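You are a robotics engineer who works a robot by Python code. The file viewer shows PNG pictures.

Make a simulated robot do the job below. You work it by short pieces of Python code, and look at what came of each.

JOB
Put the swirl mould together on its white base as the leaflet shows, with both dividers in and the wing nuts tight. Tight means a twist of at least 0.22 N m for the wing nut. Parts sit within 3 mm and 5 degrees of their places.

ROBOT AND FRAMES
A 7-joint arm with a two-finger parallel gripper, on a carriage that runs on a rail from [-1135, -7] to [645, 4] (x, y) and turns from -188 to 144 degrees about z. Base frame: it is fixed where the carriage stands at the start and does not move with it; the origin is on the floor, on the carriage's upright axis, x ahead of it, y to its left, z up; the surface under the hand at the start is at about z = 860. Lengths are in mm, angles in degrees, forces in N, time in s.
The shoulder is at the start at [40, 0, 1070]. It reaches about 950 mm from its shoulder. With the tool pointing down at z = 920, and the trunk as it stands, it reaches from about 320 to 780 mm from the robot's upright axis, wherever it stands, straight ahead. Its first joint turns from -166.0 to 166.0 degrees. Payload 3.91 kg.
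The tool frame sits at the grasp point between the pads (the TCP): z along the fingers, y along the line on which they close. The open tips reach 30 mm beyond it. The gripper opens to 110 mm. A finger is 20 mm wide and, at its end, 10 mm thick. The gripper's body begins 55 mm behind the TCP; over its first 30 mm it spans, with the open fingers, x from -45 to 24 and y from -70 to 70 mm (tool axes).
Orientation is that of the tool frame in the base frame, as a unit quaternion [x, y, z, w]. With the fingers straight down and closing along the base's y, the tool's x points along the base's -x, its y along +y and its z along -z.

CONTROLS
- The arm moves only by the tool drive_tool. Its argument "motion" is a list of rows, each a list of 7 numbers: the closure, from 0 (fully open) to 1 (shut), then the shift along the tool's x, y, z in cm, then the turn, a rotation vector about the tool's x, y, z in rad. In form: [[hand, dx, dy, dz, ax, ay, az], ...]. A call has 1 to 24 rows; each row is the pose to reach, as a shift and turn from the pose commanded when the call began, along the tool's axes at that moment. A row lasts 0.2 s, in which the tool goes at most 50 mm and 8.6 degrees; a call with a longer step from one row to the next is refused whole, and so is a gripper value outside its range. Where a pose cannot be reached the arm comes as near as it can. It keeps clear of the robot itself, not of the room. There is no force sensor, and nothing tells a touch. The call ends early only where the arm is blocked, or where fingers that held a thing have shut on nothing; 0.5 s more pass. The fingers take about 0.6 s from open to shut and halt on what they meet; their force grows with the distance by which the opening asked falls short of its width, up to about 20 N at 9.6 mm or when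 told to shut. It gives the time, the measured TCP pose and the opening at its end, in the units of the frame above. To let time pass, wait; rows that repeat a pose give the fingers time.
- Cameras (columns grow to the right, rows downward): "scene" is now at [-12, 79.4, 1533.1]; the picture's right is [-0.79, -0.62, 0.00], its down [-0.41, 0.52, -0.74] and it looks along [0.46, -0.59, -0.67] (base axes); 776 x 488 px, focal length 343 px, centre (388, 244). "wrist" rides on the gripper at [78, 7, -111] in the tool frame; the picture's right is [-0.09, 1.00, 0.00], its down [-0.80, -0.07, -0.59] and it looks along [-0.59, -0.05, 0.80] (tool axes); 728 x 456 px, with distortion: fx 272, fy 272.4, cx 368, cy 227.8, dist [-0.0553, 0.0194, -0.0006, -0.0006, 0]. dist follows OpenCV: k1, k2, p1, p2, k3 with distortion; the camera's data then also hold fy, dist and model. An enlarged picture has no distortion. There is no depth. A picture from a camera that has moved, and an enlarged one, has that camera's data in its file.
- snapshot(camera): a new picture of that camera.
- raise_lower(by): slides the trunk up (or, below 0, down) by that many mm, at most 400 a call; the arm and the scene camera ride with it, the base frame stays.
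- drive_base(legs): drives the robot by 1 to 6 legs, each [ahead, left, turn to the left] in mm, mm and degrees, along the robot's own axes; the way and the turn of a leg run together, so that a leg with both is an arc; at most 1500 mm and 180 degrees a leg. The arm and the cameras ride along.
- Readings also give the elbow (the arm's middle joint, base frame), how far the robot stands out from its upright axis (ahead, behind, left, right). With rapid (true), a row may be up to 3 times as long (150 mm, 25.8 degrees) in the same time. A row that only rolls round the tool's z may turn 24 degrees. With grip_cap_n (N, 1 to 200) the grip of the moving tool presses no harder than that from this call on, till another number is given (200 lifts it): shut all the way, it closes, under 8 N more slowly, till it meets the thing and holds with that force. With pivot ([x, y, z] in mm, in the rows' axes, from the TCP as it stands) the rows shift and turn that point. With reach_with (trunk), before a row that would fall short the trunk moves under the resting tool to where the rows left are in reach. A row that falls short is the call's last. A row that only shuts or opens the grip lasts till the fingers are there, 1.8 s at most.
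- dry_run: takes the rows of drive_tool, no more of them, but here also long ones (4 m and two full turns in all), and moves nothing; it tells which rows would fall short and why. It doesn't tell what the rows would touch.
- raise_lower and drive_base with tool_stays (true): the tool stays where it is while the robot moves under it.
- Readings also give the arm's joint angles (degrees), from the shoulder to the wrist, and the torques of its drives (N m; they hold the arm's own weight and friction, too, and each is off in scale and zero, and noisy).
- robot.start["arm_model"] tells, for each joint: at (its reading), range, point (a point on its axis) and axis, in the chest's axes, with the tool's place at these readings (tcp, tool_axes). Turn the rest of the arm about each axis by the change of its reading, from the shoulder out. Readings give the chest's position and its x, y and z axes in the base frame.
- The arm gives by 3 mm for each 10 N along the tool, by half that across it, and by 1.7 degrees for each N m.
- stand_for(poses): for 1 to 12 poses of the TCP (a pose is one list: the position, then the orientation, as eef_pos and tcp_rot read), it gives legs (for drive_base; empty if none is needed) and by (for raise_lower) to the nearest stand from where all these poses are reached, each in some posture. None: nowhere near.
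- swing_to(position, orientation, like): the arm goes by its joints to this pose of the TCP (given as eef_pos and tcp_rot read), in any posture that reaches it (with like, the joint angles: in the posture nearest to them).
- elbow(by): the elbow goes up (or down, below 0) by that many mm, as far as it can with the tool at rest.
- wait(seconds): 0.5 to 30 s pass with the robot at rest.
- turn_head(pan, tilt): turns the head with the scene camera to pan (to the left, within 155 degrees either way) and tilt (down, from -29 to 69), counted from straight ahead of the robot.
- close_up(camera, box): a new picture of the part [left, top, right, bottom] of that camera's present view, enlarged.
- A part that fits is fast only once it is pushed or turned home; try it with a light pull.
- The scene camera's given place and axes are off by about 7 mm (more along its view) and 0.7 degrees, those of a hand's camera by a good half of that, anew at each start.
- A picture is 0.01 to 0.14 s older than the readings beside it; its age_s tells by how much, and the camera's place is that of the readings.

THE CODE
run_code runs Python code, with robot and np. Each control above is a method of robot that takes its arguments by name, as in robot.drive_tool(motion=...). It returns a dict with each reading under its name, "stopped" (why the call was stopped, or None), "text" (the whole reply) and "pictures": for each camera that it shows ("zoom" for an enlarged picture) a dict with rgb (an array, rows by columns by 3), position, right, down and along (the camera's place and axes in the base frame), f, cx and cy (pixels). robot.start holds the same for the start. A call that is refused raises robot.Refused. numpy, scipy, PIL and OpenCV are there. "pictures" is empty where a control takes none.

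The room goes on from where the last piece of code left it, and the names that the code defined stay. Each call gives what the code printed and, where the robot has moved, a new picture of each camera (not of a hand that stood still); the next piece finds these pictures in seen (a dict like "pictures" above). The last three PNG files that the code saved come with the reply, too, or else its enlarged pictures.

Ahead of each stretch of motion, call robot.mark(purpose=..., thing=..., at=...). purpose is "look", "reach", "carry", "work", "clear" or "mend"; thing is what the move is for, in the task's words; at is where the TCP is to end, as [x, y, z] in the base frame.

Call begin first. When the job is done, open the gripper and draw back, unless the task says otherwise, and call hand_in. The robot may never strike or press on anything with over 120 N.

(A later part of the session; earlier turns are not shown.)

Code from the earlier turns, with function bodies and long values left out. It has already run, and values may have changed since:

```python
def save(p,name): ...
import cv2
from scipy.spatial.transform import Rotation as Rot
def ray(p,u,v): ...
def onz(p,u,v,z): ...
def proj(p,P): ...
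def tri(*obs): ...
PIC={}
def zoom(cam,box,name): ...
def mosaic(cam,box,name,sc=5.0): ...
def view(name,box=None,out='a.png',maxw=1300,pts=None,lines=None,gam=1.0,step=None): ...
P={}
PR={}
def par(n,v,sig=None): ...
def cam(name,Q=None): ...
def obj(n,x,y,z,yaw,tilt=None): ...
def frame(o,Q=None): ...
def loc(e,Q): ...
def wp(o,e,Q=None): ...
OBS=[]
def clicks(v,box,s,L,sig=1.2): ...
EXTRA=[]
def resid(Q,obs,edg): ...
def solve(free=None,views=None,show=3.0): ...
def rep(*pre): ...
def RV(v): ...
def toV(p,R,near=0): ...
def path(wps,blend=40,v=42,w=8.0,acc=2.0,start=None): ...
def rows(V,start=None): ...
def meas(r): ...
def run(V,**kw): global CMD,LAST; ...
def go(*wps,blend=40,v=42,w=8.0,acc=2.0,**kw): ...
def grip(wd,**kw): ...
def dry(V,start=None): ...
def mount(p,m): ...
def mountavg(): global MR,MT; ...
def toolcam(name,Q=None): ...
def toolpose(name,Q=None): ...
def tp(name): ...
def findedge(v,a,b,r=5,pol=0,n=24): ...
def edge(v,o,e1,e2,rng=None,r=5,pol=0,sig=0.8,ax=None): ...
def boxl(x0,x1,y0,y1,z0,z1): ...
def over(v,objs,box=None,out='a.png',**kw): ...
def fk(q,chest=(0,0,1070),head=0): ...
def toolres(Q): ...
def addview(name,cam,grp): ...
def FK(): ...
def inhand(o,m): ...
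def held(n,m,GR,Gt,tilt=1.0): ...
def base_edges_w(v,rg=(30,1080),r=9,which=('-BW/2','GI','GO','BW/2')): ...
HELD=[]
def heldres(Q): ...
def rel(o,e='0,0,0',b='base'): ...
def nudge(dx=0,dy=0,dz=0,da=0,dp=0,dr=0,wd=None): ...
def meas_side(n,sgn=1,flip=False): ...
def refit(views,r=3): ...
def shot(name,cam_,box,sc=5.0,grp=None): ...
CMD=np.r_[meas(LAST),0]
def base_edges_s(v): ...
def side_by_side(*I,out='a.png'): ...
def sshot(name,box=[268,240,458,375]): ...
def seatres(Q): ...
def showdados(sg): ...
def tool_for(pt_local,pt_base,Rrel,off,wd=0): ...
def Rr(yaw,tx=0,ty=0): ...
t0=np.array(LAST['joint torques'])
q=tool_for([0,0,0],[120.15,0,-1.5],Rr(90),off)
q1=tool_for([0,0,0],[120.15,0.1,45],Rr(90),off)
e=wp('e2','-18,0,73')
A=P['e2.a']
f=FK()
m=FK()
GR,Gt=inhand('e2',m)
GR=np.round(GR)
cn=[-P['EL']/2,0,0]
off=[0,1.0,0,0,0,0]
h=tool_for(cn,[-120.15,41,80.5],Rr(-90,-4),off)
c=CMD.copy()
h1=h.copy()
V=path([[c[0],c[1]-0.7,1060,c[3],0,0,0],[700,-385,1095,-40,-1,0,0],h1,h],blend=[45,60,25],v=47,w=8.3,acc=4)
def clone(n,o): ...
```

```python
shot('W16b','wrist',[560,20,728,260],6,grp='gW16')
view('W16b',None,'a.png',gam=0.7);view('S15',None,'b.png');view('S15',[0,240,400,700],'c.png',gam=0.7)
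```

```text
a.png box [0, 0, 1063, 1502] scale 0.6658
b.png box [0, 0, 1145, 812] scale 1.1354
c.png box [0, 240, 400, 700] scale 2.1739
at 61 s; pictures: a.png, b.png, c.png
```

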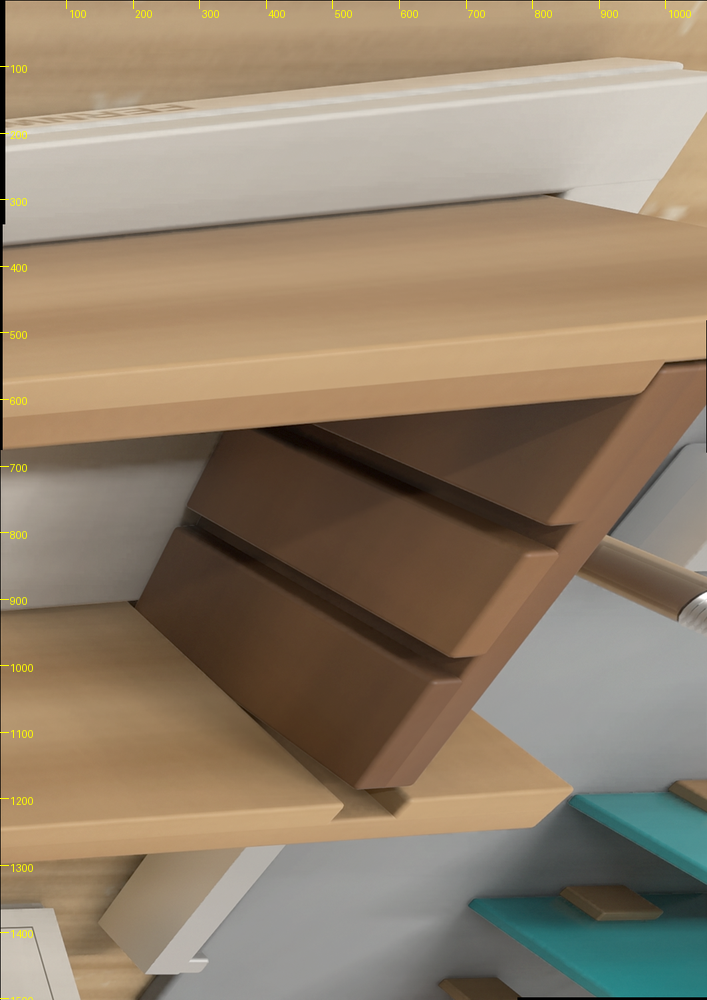

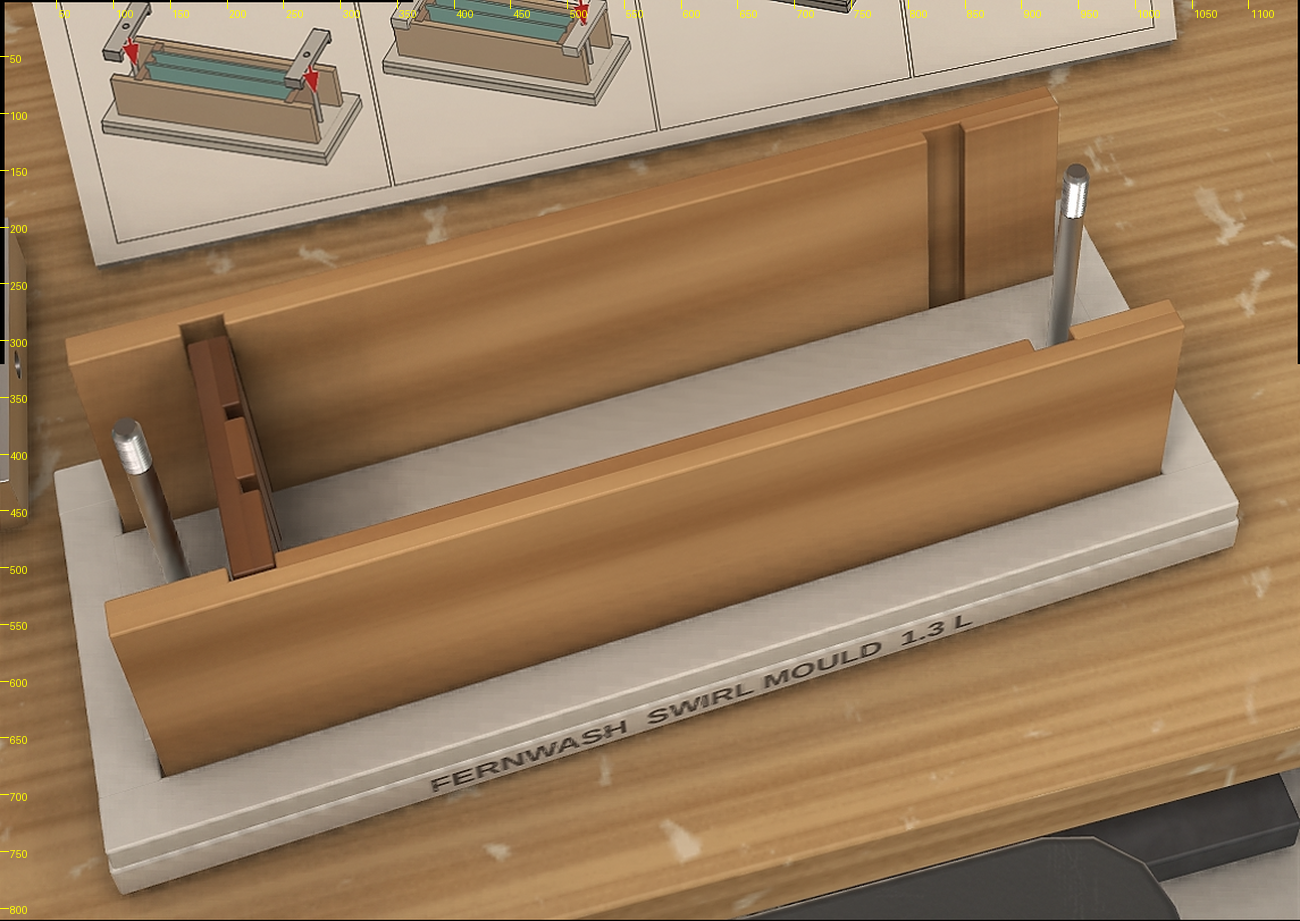

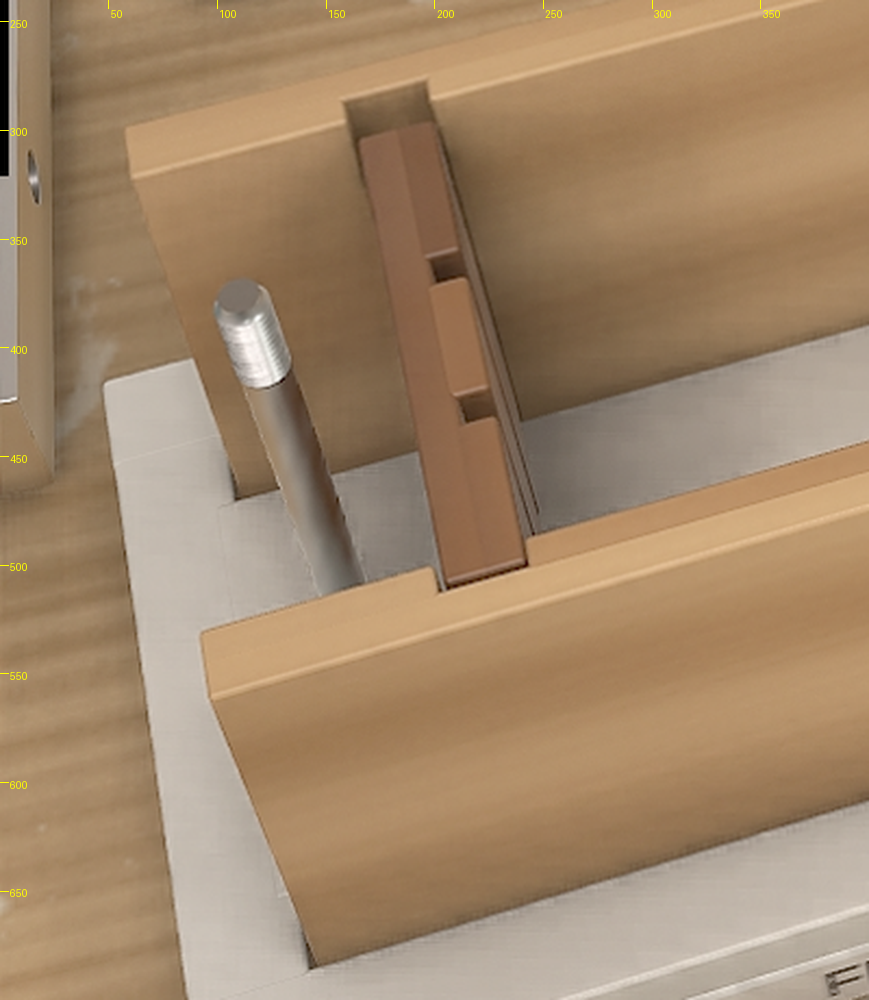

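```python
PR['sF2.rx']=(5,5);obj('eP',*wp('base','120,0,0')[:2],'BZ',P['base.a']+90,0.5)
clicks('W16',[400,250],1.1111,dict(sN2={'DO,ST/2-DD,SH':(486,169),'DI,ST/2-DD,SH':(591,161),'DI,ST/2,SH':(594,201),'SL/2,ST/2,SH':(228,234),'SL/2,-ST/2,SH':(207,143)},base={'-BL/2,-BW/2,0':(299,572)},e16={'-EL/2,-ET/2,0':(475,184),'-EL/2,ET/2,0':(572,175),'-EL/2,-ET/2,EH':(454,483),'-EL/2,ET/2,EH':(597,471),'-E2,ET/2-ED,EH':(561,729),'E1,ET/2-ED,EH':(581,933)}))
clicks('W16b',[0,0],0.6658,dict(sF2={'SL/2,ST/2,SH':(575,789),'SL/2,-ST/2,SH':(536,827),'DI,ST/2,SH':(345,804),'DI,ST/2-DD,SH':(330,822),'DO,ST/2-DD,SH':(396,817)},eP={'-EL/2,ET/2,EH':(356,789),'-EL/2,-ET/2,EH':(412,785),'-E1,ET/2,EH':(451,659),'E2,ET/2,EH':(550,527),'-E1,ET/2,0':(187,508),'-E2,ET/2,0':(177,527)},sN2={'-DI,ST/2-DD,SH':(665,362),'-DI,ST/2,SH':(643,394)}),sig=2.0)
clicks('S15',[0,240],2.1739,dict(sF2={'SL/2,-ST/2,SH':(125,128),'SL/2,ST/2,SH':(132,181),'DO,ST/2-DD,SH':(343,101),'DI,ST/2-DD,SH':(428,80)},eP={'-EL/2,-ET/2,EH':(359,139),'-EL/2,ET/2,EH':(436,121),'EL/2,-ET/2,EH':(446,587),'EL/2,ET/2,EH':(526,565),'-E2,ET/2-ED,EH':(427,259),'-E1,ET/2-ED,EH':(432,286),'E1,ET/2-ED,EH':(456,397),'E2,ET/2-ED,EH':(462,425)},sN2={'-SL/2,ST/2,SH':(199,632),'-DO,ST/2,SH':(434,566),'-DO,ST/2-DD,SH':(438,594),'-DI,ST/2-DD,SH':(529,568)},base={'SX,0,SZ':(241,297)}),sig=0.8)
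clicks('S15',[0,0],1.1354,dict(sF2={'-DI,ST/2-DD,SH':(923,131),'-DO,ST/2-DD,SH':(960,122),'-SL/2,ST/2,SH':(1058,106)},sN2={'DI,ST/2,SH':(1029,339),'DO,ST/2,SH':(1069,328),'SL/2,ST/2,SH':(1170,299),'SL/2,-ST/2,SH':(1185,326)},base={'-SX,0,SZ':(1077,171)}),sig=1.0)
base_edges_s('S15')
edge('W16','base','-BL/2,-BW/2,0','-BL/2,BW/2,0',r=5,sig=1.2);edge('W16','base','-100,-GI,0','60,-GI,0',r=4,sig=1.5);edge('W16','sN2','100,ST/2,SH','0,ST/2,SH',r=6,sig=1.2)
HELD.append(('W16','e16',0));PR['sN2.z']=(P['sN.z'],0.2)
def loc_solve(free,views):
    global HELD
    H=HELD[:];E=EXTRA[:];HELD[:]=[h for h in H if h[0] in views];EXTRA[:]=[heldres] if HELD else []
    try: solve(free,views)
    finally: HELD[:]=H;EXTRA[:]=E
loc_solve(['gW16','gS15','e16','sF2','sN2','eP'],['W16','W16b','S15']);m=tp('W16')
for s,n in [('','-'),('-','')]:
    for z in ['SH','GD']: rel('sF2',f'{s}(DI+DO)/2,ST/2-DD,{z}')
    rel('sN2',f'{n}(DI+DO)/2,ST/2-DD,SH')
rel('sF2');rel('eP');rel('eP','0,0,EH');rel('e16','-EL/2,0,0');rel('e16','EL/2,0,0');print(inhand('e16',m))
```

```text
S15 base -150,GO,0 150,GO,0 inl 1.0 off [-0.1 -0.3]
S15 base BL/2,-BW/2,0 BL/2,BW/2,0 inl 1.0 off [-0.1  0. ]
S15 base -BL/2,-50,0 -BL/2,-22,0 inl 1.0 off [0.2 0.2]
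S15 base -BL/2,30,0 -BL/2,BW/2,0 inl 1.0 off [ 0.4 -0.3]
W16 base -BL/2,-BW/2,0 -BL/2,BW/2,0 inl 0.83 off [-2.1 -2.6]
W16 base -100,-GI,0 60,-GI,0 inl 1.0 off [-0.   0.4]
W16 sN2 100,ST/2,SH 0,ST/2,SH inl 1.0 off [0.  0.8]
rms 0.73
tool by vision [ 336.82 -353.4  1039.38  -85.61   -3.78   -0.02] vis-cmd [-2.12  2.4  -0.05  0.22  0.22 -0.02] vis-meas [ 0.32 -0.    0.78 -0.15  0.03  0.05]
sF2 in base [119.72 -52.04  75.  ] ypr [0.13 0.01 3.73]
sF2 in base [119.7  -47.17   0.17] ypr [0.13 0.01 3.73]
sN2 in base [119.77  42.06  74.71] ypr [179.96  -0.09  -0.07]
sF2 in base [-120.61  -52.59   75.03] ypr [0.13 0.01 3.73]
sF2 in base [-120.63  -47.72    0.2 ] ypr [0.13 0.01 3.73]
sN2 in base [-120.56   42.21   75.07] ypr [179.96  -0.09  -0.07]
sF2 in base [ -0.46 -47.74  -8.95] ypr [0.13 0.01 3.73]
eP in base [120.1   -1.99   0.  ] ypr [89.85  0.32 -0.36]
eP in base [119.63  -1.58  74.44] ypr [89.85  0.32 -0.36]
e16 in base [-122.39   42.43   79.31] ypr [-89.83  -3.67  -0.04]
e16 in base [-122.14  -41.82   84.71] ypr [-89.83  -3.67  -0.04]
(array([[-1., -0., -0.],
       [-0.,  1.,  0.],
       [ 0.,  0., -1.]]), array([-19.46,  -0.17,  72.96]))
at 61 s; pictures: none, as the robot has not moved
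```

```python
GR,Gt=inhand('e16',m)
off=np.array([-1.2,1.5,0,0.1,0.1,0])
go(tool_for([0,0,0],[-120.55,-1.5,77.8],Rr(-90),off),v=10,w=2);f=FK()
shot('W17','wrist',[200,60,560,290],5)
def track(vnew,vold,objs,win=14,srch=16):
    # carry clicked points over to a new picture by template matching
    A=cv2.cvtColor(PIC[vold]['rgb'],cv2.COLOR_RGB2GRAY).astype(np.float32);B=cv2.cvtColor(PIC[vnew]['rgb'],cv2.COLOR_RGB2GRAY).astype(np.float32)
    for v,o,e,u,w,s in list(OBS):
        if v==vold and o in objs:
            q=proj(cam(vnew),wp(o,e))[0]
            T=cv2.getRectSubPix(A,(2*win+1,2*win+1),(u-.5,w-.5));S=cv2.getRectSubPix(B,(2*(win+srch)+1,)*2,(q[0]-.5,q[1]-.5))
            R=cv2.matchTemplate(S,T,cv2.TM_CCOEFF_NORMED);iy,ix=np.unravel_index(R.argmax(),R.shape)
            if R.max()>0.85 and 0<ix<2*srch and 0<iy<2*srch:
                sp=lambda a,b,c:0.5*(a-c)/(a-2*b+c)
                OBS.append((vnew,o,e,q[0]+ix-srch+sp(*R[iy,ix-1:ix+2]),q[1]+iy-srch+sp(*R[iy-1:iy+2,ix]),s))
def objpose(m,e='0,0,0'):
    Rb,tb=frame('base');R=RV(m)@GR;t=RV(m)@Gt+m[:3]+R@loc(e,P);x=Rb.T@(t-tb);print('held',e,'in base',x.round(2),'ypr',Rot.from_matrix(Rb.T@R).as_euler('ZYX',degrees=True).round(2));return x
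track('W17','W16',['base','sN2'])
edge('W17','base','-BL/2,-BW/2,0','-BL/2,BW/2,0',r=6,sig=1.2);edge('W17','base','-100,-GI,0','60,-GI,0',r=5,sig=1.5);edge('W17','sN2','100,ST/2,SH','0,ST/2,SH',r=6,sig=1.2)
loc_solve(['gW17'],['W17']);m=tp('W17');objpose(m,'-EL/2,0,0');objpose(m,'EL/2,0,0')
view('W17',[400,250,1300,950],'a.png',gam=0.7)
```

```text
t=62.2 rows=4 cmd [ 340.22 -361.19 1036.58  -85.87   -0.21    0.02    0.  ] meas-cmd [-1.82  1.29 -0.18 -0.08 -0.12  0.13] grip 11.7 
   q [91.6, 27.1, -50.6, 105.4, 24.7, 59.0, -65.8] tau [-0.39, -13.53, -2.27, -7.98, 0.07, -0.08, -0.09] chest [609.4, 4.2, 1070.6]
fk [ 338.45 -360.34 1036.4   -85.99   -0.35    0.17] fk-cmd [-1.77  0.85 -0.17 -0.12 -0.14  0.15]
W17 base -BL/2,-BW/2,0 -BL/2,BW/2,0 inl 0.83 off [3.9 4.4]
W17 base -100,-GI,0 60,-GI,0 inl 1.0 off [-2.1 -1.6]
W17 sN2 100,ST/2,SH 0,ST/2,SH inl 1.0 off [-2.9 -2.1]
rms 0.85
tool by vision [ 337.74 -360.17 1036.87  -86.01   -0.37    0.16] vis-cmd [-2.48  1.02  0.29 -0.14 -0.16  0.14] vis-meas [-0.66 -0.27  0.47 -0.06 -0.04  0.01]
held -EL/2,0,0 in base [-121.58   40.     77.99] ypr [-90.24  -0.26   0.14]
held EL/2,0,0 in base [-121.93  -44.42   78.37] ypr [-90.24  -0.26   0.14]
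a.png box [400, 250, 1300, 950] scale 1.4286
at 62 s; pictures: scene, wrist, a.png
```

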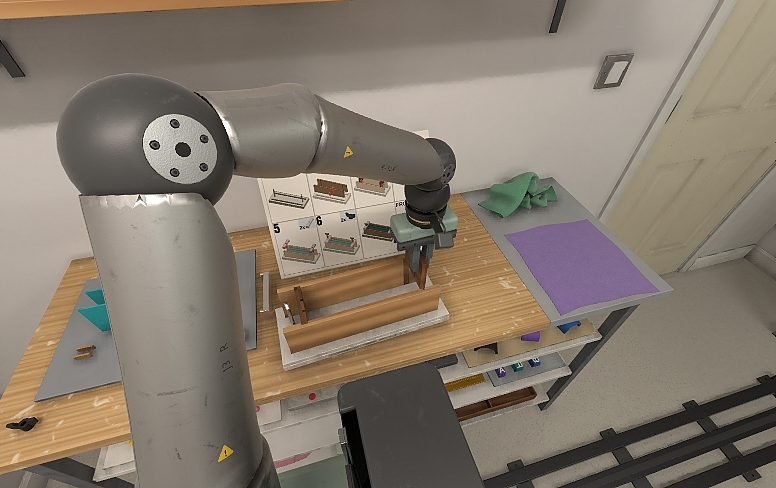

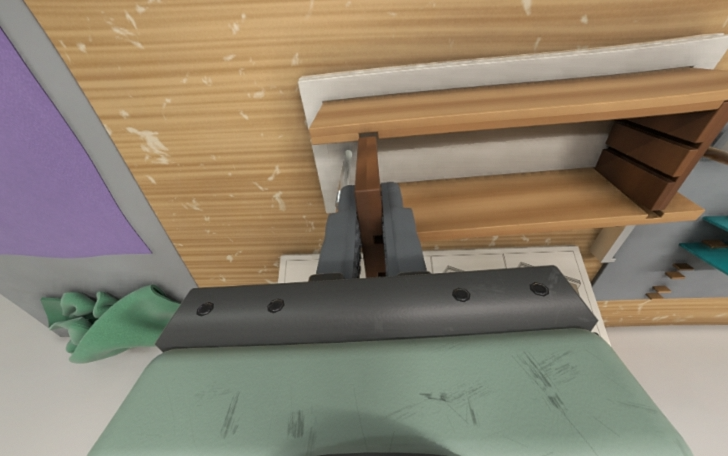

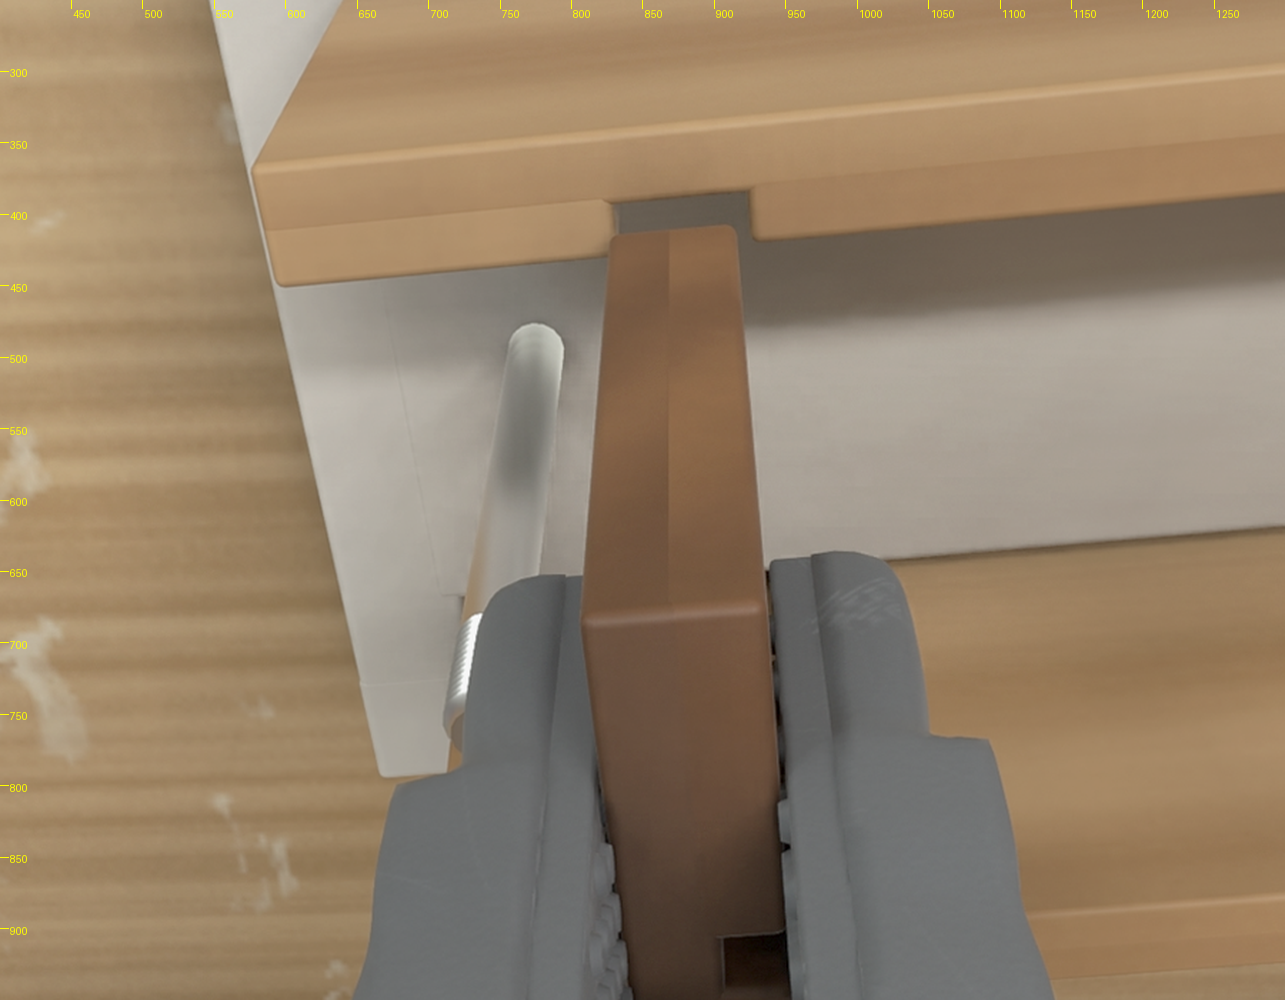

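```python
t0=np.array(LAST['joint torques'])
run([nudge(1.15,0.5,-0.7,0.15),nudge(1.15,0.7,-2.5,0.15),nudge(1.15,0.7,-5,0.15),nudge(1.15,0.9,-9,0.15),nudge(1.15,1.3,-15,0.15)]);f=FK();objpose(f);print('dtau',np.array(LAST['joint torques'])-t0)
shot('W18','wrist',[200,60,560,290],5);view('W18',[400,250,1300,950],'a.png',gam=0.7)
```

```text
t=63.6 rows=5 cmd [ 341.27 -359.81 1021.58  -85.72   -0.21    0.02    0.  ] meas-cmd [-1.67  1.41  0.42 -0.23 -0.28  0.12] grip 11.7 
   q [92.2, 27.9, -49.7, 106.9, 25.8, 56.8, -66.7] tau [-0.48, -13.93, -2.4, -7.66, 0.12, -0.06, -0.11] chest [609.5, 4.4, 1070.6]
fk [ 339.75 -358.91 1021.27  -86.03   -0.47    0.13] fk-cmd [-1.52  0.9  -0.31 -0.3  -0.26  0.1 ]
held 0,0,0 in base [-119.72   -1.23   62.62] ypr [-90.25  -0.36   0.1 ]
dtau [-0.09 -0.4  -0.13  0.32  0.05  0.02 -0.02]
a.png box [400, 250, 1300, 950] scale 1.4286
at 64 s; pictures: scene, wrist, a.png
```

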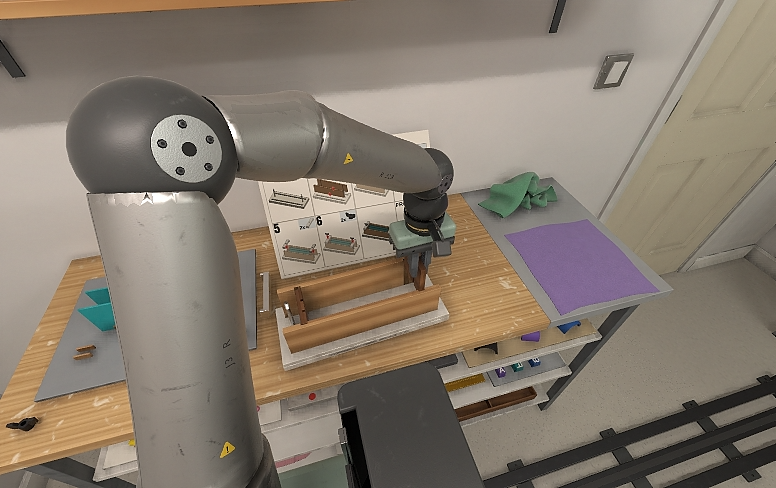

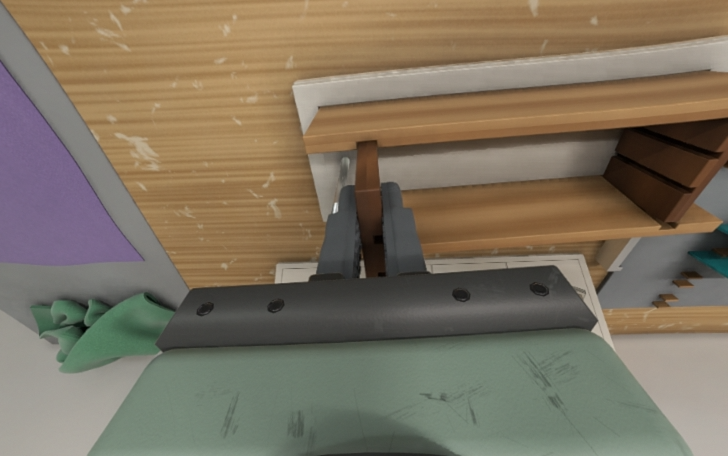

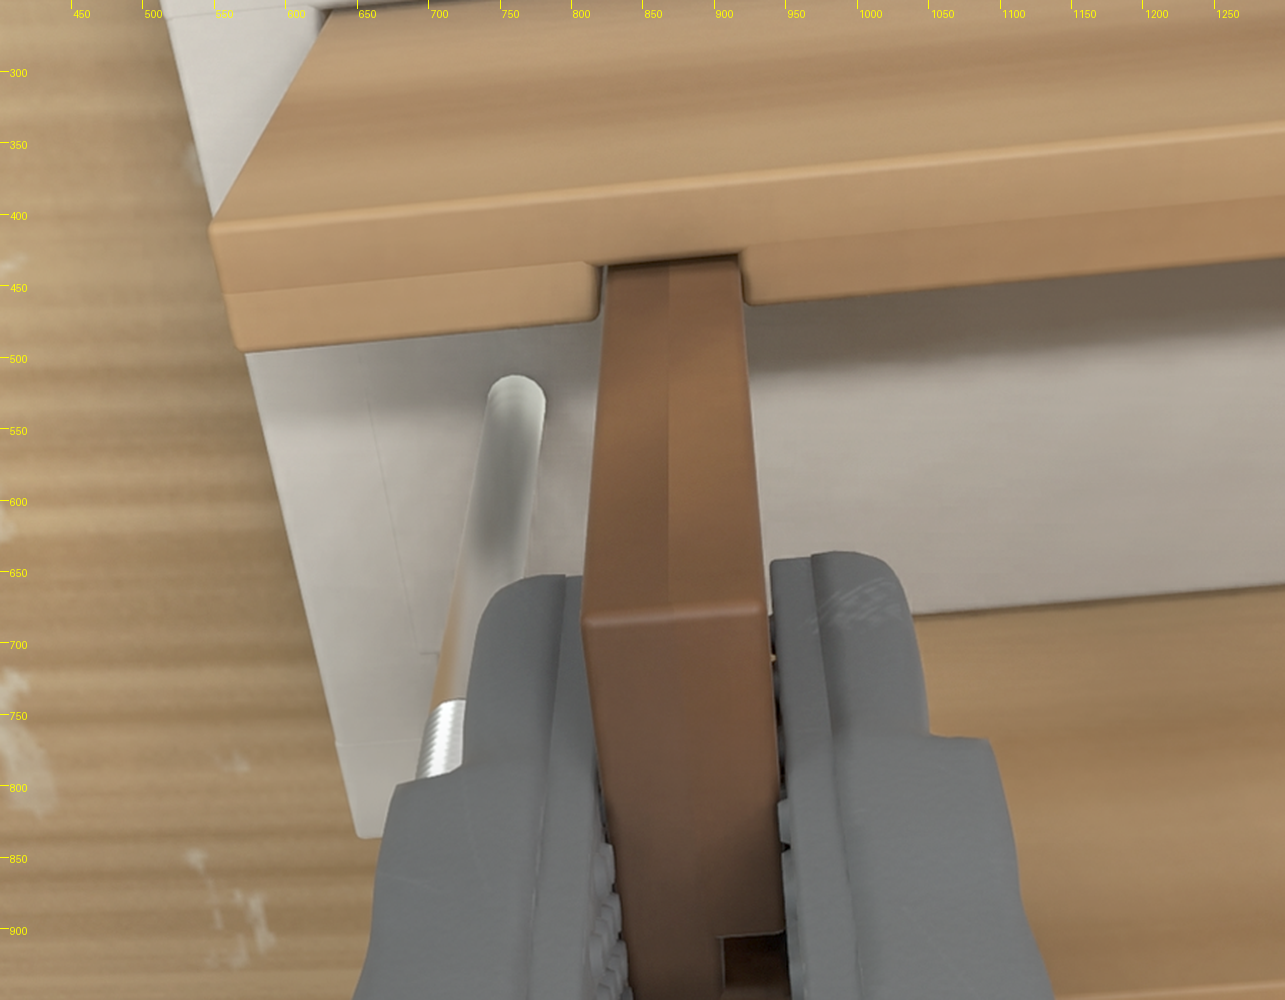

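```python
go(nudge(0,0.7,-40,0,0.15),v=14,acc=2);f=FK();x=objpose(f);dt=np.array(LAST['joint torques'])-t0;print('dtau',dt)
if f[2]-CMD[2]<1.8 and abs(dt[5])<0.4 and abs(dt[6])<0.12:
    go(nudge(0,0.3,-x[2]-1.5),v=10,acc=2);f=FK();x=objpose(f);dt=np.array(LAST['joint torques'])-t0;print('dtau',dt)
shot('W18','wrist',[200,60,560,290],4);view('W18',None,'a.png',gam=0.7);sshot('S18',[268,225,490,375]);view('S18',None,'b.png')
```

```text
t=64.9 rows=5 cmd [ 341.22 -359.11  981.58  -85.72   -0.06    0.02    0.  ] meas-cmd [-1.92  1.71 -0.08 -0.14  0.46  0.07] grip 11.7 
   q [94.3, 31.5, -47.0, 108.9, 28.6, 52.3, -69.0] tau [-1.94, -14.3, -1.5, -7.79, 0.55, -0.46, -0.03] chest [609.5, 4.6, 1070.6]
fk [ 339.5  -358.39  980.85  -85.85    0.29    0.03] fk-cmd [-1.72  0.72 -0.73 -0.13  0.36  0.01]
held 0,0,0 in base [-120.      0.28   21.93] ypr [-90.08   0.41   0.01]
dtau [-1.55 -0.77  0.77  0.19  0.48 -0.38  0.06]
t=66.3 rows=5 cmd [ 341.2  -358.81  958.15  -85.72   -0.06    0.02    0.  ] meas-cmd [-0.7  -1.59 -0.75 -0.3   0.14  0.06] grip 11.7 
   q [95.6, 33.4, -45.1, 109.8, 30.7, 49.6, -70.3] tau [-1.77, -14.22, -1.14, -6.32, 0.37, 0.17, -0.07] chest [609.3, 4.5, 1070.6]
fk [ 340.46 -360.45  958.83  -85.92    0.09   -0.01] fk-cmd [-0.74 -1.64  0.68 -0.19  0.15 -0.03]
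held 0,0,0 in base [-119.26   -2.11   -0.02] ypr [-90.14   0.2   -0.03]
dtau [-1.38 -0.69  1.13  1.66  0.3   0.25  0.02]
a.png box [0, 0, 1501, 949] scale 0.8661
b.png box [0, 0, 1337, 902] scale 0.9723
at 66 s; pictures: scene, wrist, a.png, b.png
```

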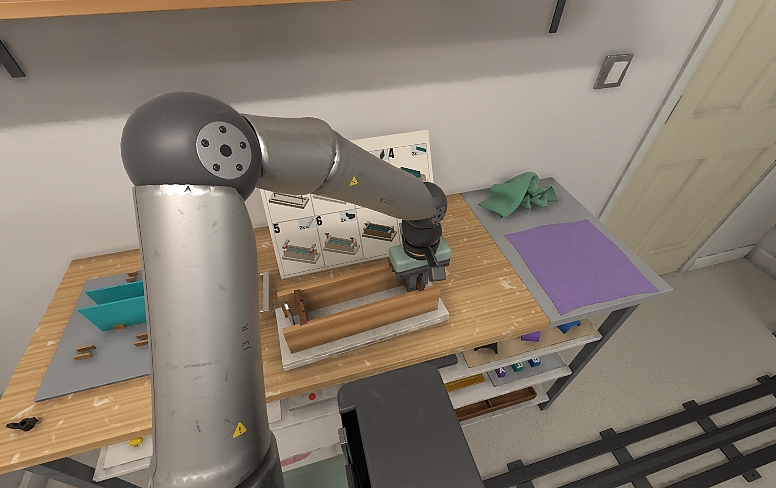

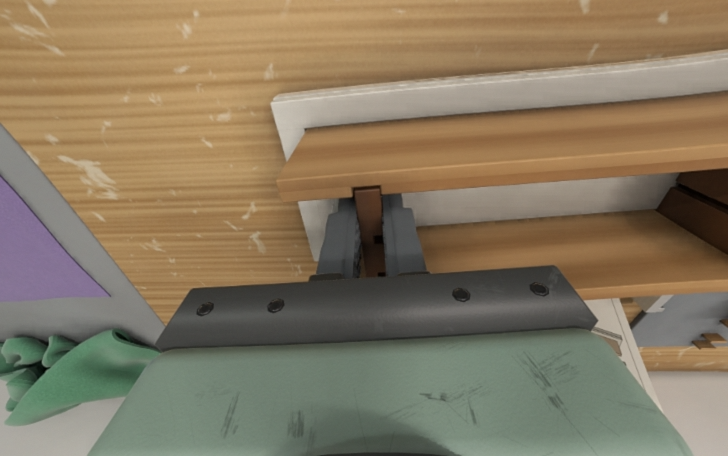

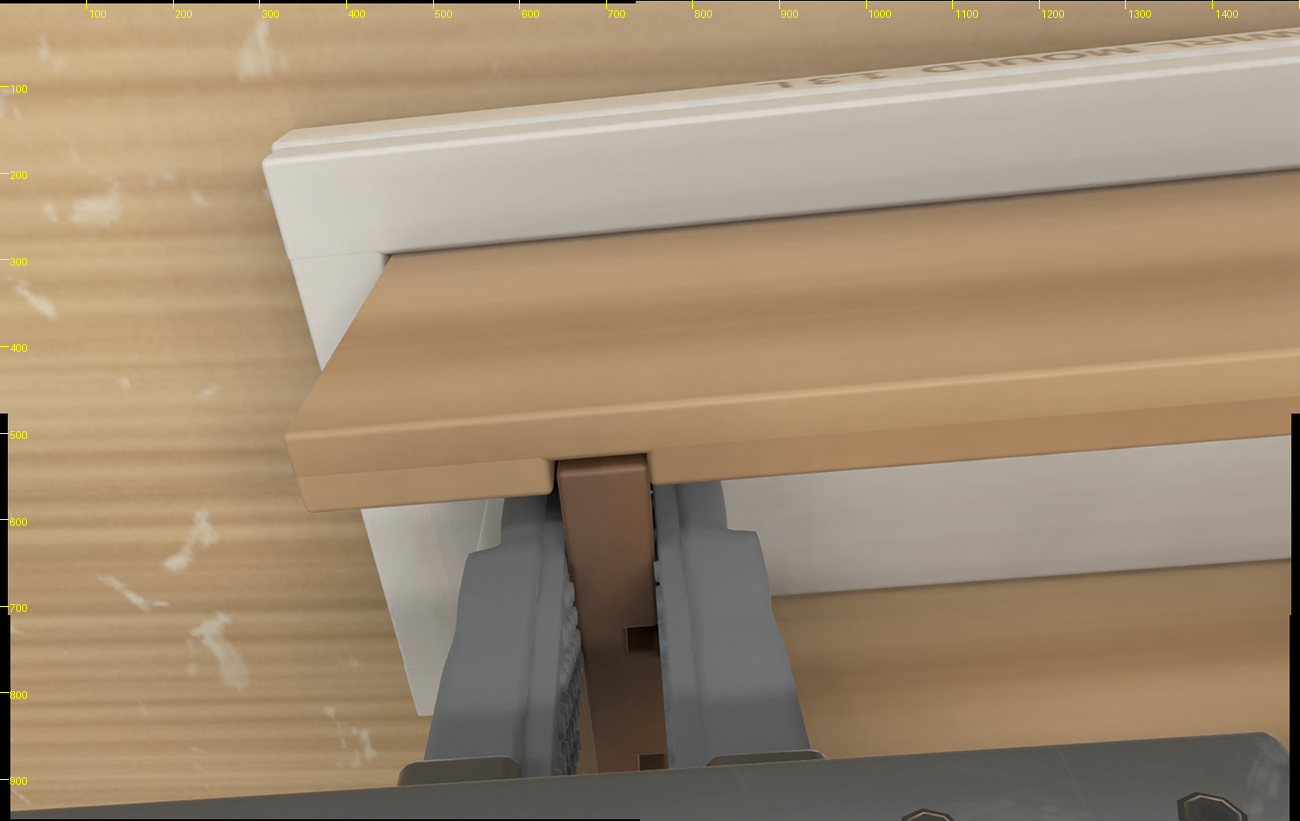

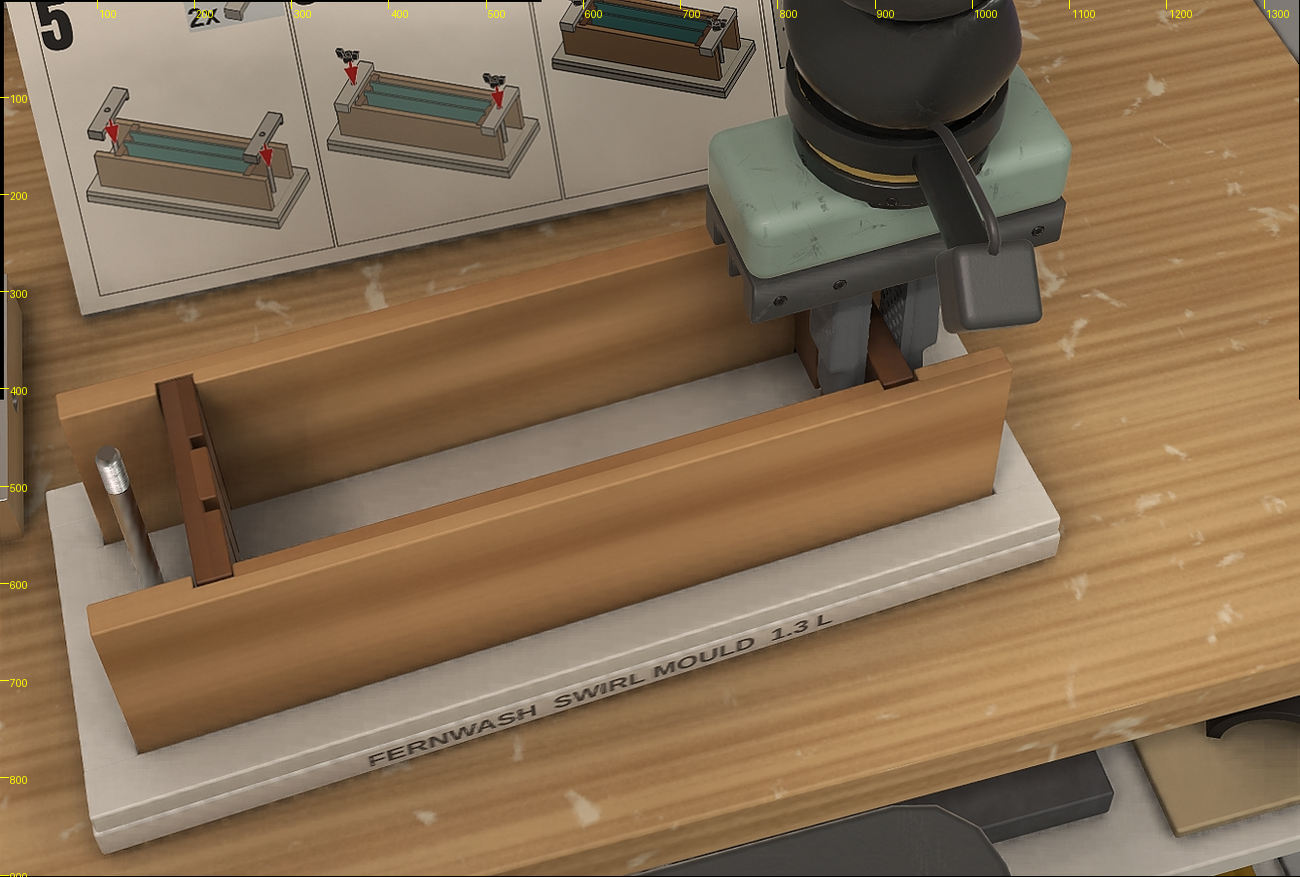

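```python
clone('sN3','sN2');clone('sF3','sF');PR['sN3.z']=PR['sF3.z']=(P['sN.z'],0.2)
clicks('W18',[0,0],0.8661,dict(base={'-BL/2,BW/2,0':(261,160),'-BL/2,-BW/2,0':(418,716)},sN3={'SL/2,-ST/2,SH':(283,434),'SL/2,ST/2,SH':(305,513),'DO,ST/2-DD,SH':(553,459),'DI,ST/2-DD,SH':(648,452),'DI,ST/2,SH':(651,486),'DO,ST/2,SH':(553,494)}),sig=1.5)
loc_solve(['gW18','sN3'],['W18'])
edge('W18','base','-BL/2,30,0','-BL/2,BW/2,0',r=4,sig=1.2);edge('W18','base','-100,-GI,0','40,-GI,0',r=4,sig=1.5);edge('W18','base','-150,GO,0','0,GO,0',r=4,sig=1.5,pol=-1)
loc_solve(['gW18','sN3'],['W18']);m=tp('W18');objpose(m);objpose(m,'0,0,EH');rel('sN3','(DI+DO)/2,ST/2-DD,SH')
over('S18',['sF','sN','eP'],[20,350,500,880],'a.png')
```

```text
rms 1.11
  big ('W18', 'sN3', 'DO,ST/2-DD,SH')  [-3.6  0.9]
W18 base -BL/2,30,0 -BL/2,BW/2,0 inl 1.0 off [ 0.8 -1.4]
W18 base -100,-GI,0 40,-GI,0 inl 0.96 off [0.2 0.8]
W18 base -150,GO,0 0,GO,0 inl 1.0 off [1.2 1.3]
rms 1.0
  big ('W18', 'sN3', 'DO,ST/2-DD,SH')  [-3.6  0.9]
tool by vision [ 340.01 -359.65  959.2   -85.79    0.16    0.08] vis-cmd [-1.19 -0.84  1.05 -0.07  0.22  0.06] vis-meas [-0.49  0.75  1.8   0.23  0.08 -0.01]
held 0,0,0 in base [-119.5    -1.19    0.33] ypr [-90.02   0.27   0.06]
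held 0,0,EH in base [-119.57   -1.54   74.78] ypr [-90.02   0.27   0.06]
sN3 in base [-119.93   42.85   75.03] ypr [179.84  -0.01   0.03]
a.png box [20, 350, 500, 880] scale 1.8868
at 66 s; pictures: a.png
```

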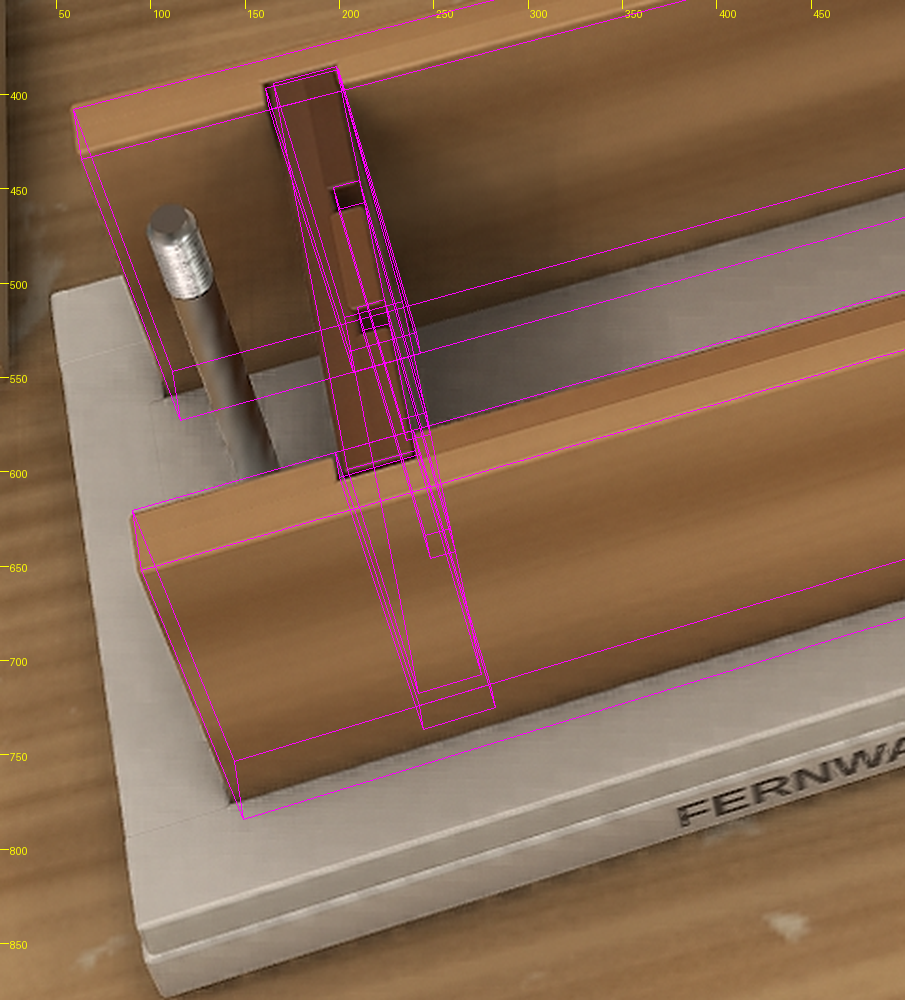

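```python
robot.mark(purpose='clear',thing='second end',at=[341,-358,1050])
run([nudge(0,0.5,0.7),nudge(0,0.5,0.7,wd=20)])
e=wp('dA','0,0,0')+[0,0.4,82.5];A=P['dA.a'];print(e,A)
robot.mark(purpose='reach',thing='first divider',at=[float(x) for x in e])
c=CMD.copy()
V=path([[c[0],c[1],1060,c[3],0,0,20],[e[0],e[1]+2,1050,A,0,0,26],[e[0]+0.5,e[1]+1.3,e[2]-1.5,A,0,0,26]],blend=[30,40],w=8.3,acc=4);print(len(V));run(V)
f=FK();print(f[:3]-e)
if abs(f[1]-e[1])<1.5: grip(0);FK()
sshot('S19');shot('W19','wrist',[200,0,560,290],4);view('S19',None,'a.png');view('W19',None,'b.png')
```

```text
t=67.2 rows=2 cmd [ 341.16 -358.31  958.85  -85.72   -0.06    0.02   20.  ] meas-cmd [ 0.54 -1.29  0.15 -0.06  0.06 -0.02] grip 19.5 
   q [95.6, 33.2, -45.1, 110.2, 30.7, 49.3, -70.5] tau [-0.95, -15.11, -2.88, -6.67, -0.05, -0.21, -0.03] chest [609.6, 4.4, 1070.6]
[ 890.51 -478.27  950.16] 0.8066383228542073
22
t=71.9 rows=22 cmd [ 891.01 -476.97  948.66    0.81    0.      0.     26.  ] meas-cmd [ 0.69 -1.53 -0.36 -0.    0.   -0.11] grip 25.6 
   q [49.5, 35.4, -19.6, 97.6, 14.8, 49.4, -75.9] tau [-0.95, -18.87, -0.73, -7.29, -0.02, -0.21, -0.05] chest [609.6, 4.3, 1070.7]
fk [ 890.65 -478.34  948.37    0.9    -0.04   -0.15] fk-cmd [-0.36 -1.38 -0.29  0.09 -0.04 -0.15]
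[ 0.14 -0.08 -1.79]
t=72.5 rows=1 cmd [ 891.01 -476.97  948.66    0.81    0.      0.      0.  ] meas-cmd [ 0.69 -1.53 -0.16 -0.    0.   -0.11] grip 3.5 
   q [49.5, 35.4, -19.6, 97.6, 14.8, 49.3, -75.8] tau [-0.7, -18.21, -0.59, -7.26, 0.01, -0.16, -0.09] chest [609.5, 4.4, 1070.7]
fk [ 890.75 -478.69  948.38    0.8    -0.07   -0.25] fk-cmd [-0.27 -1.72 -0.28 -0.01 -0.07 -0.25]
a.png box [0, 0, 1145, 812] scale 1.1354
b.png box [0, 0, 1519, 1201] scale 0.8326
at 73 s; pictures: scene, wrist, a.png, b.png
```

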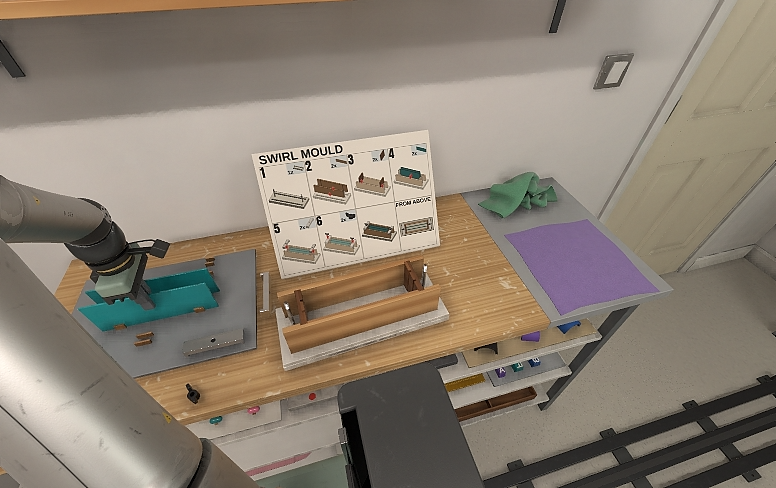

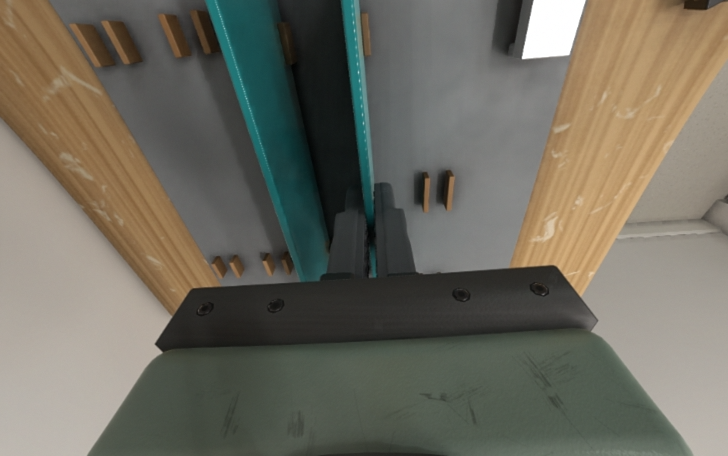

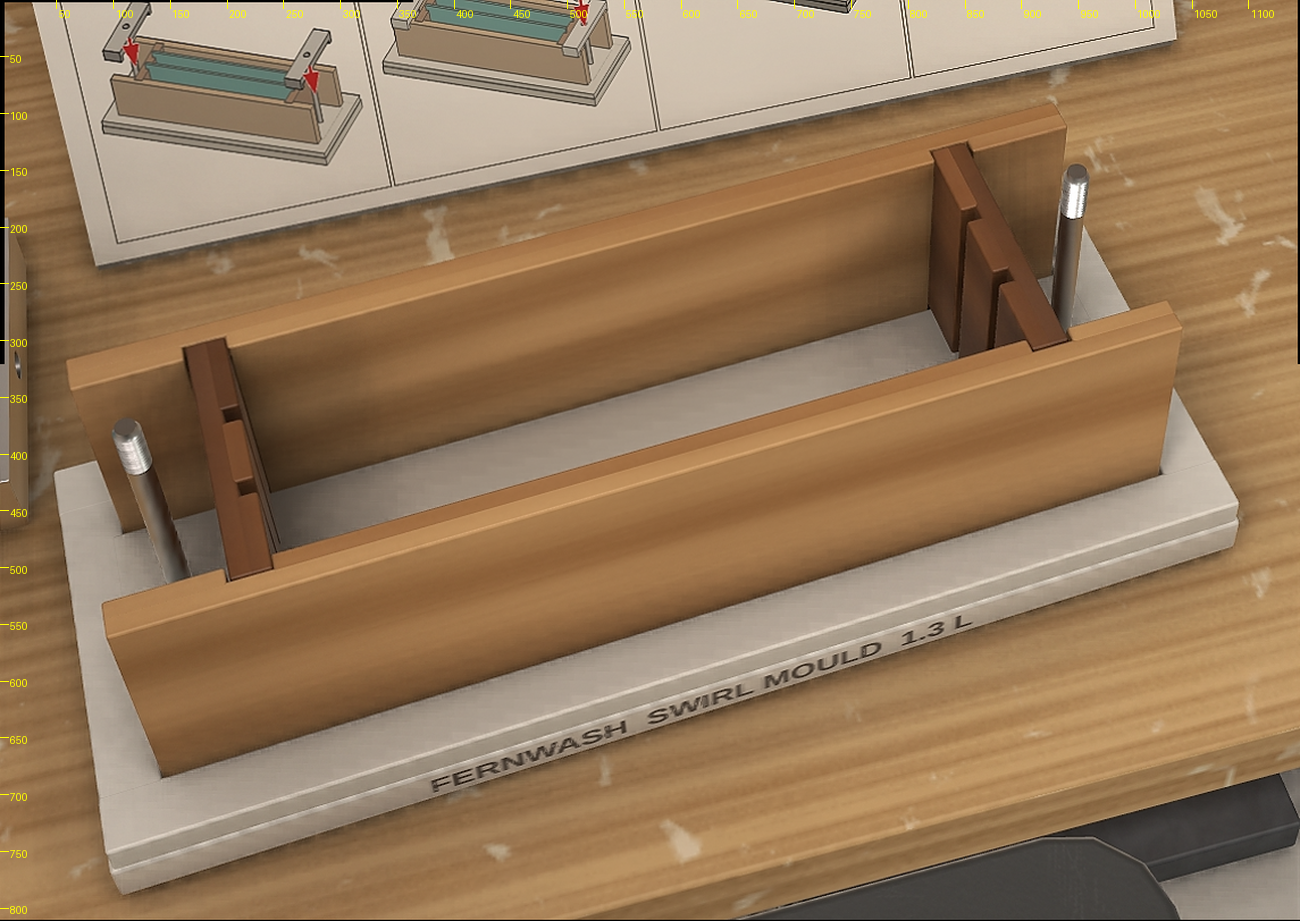

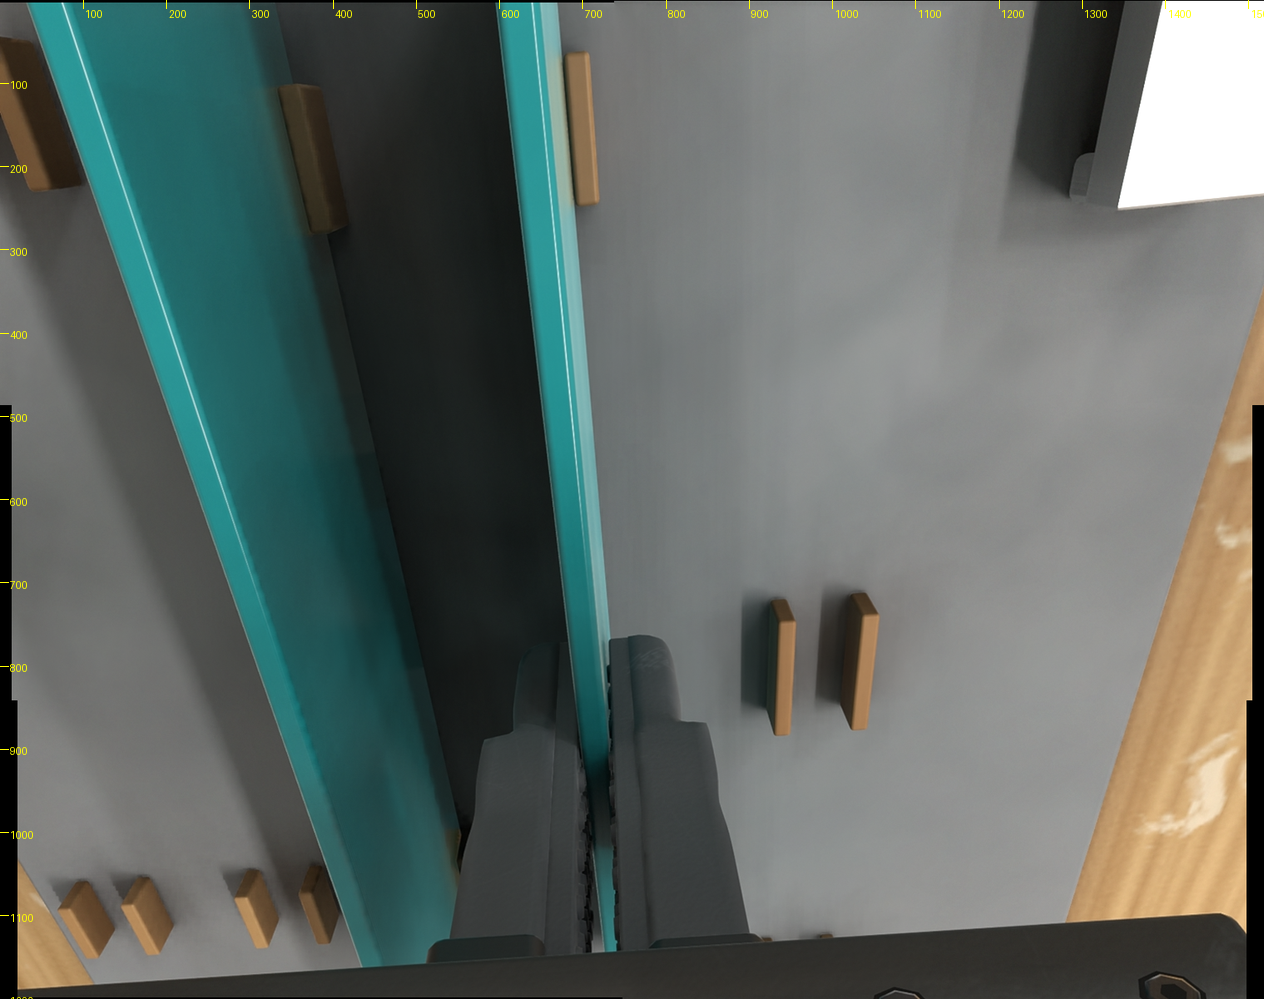

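```python
view('S19',[120,280,320,530],'a.png',gam=0.6);view('S19',[780,100,980,330],'b.png',gam=0.6)
```

```text
a.png box [120, 280, 320, 530] scale 4.0
b.png box [780, 100, 980, 330] scale 4.3478
at 73 s; pictures: a.png, b.png
```

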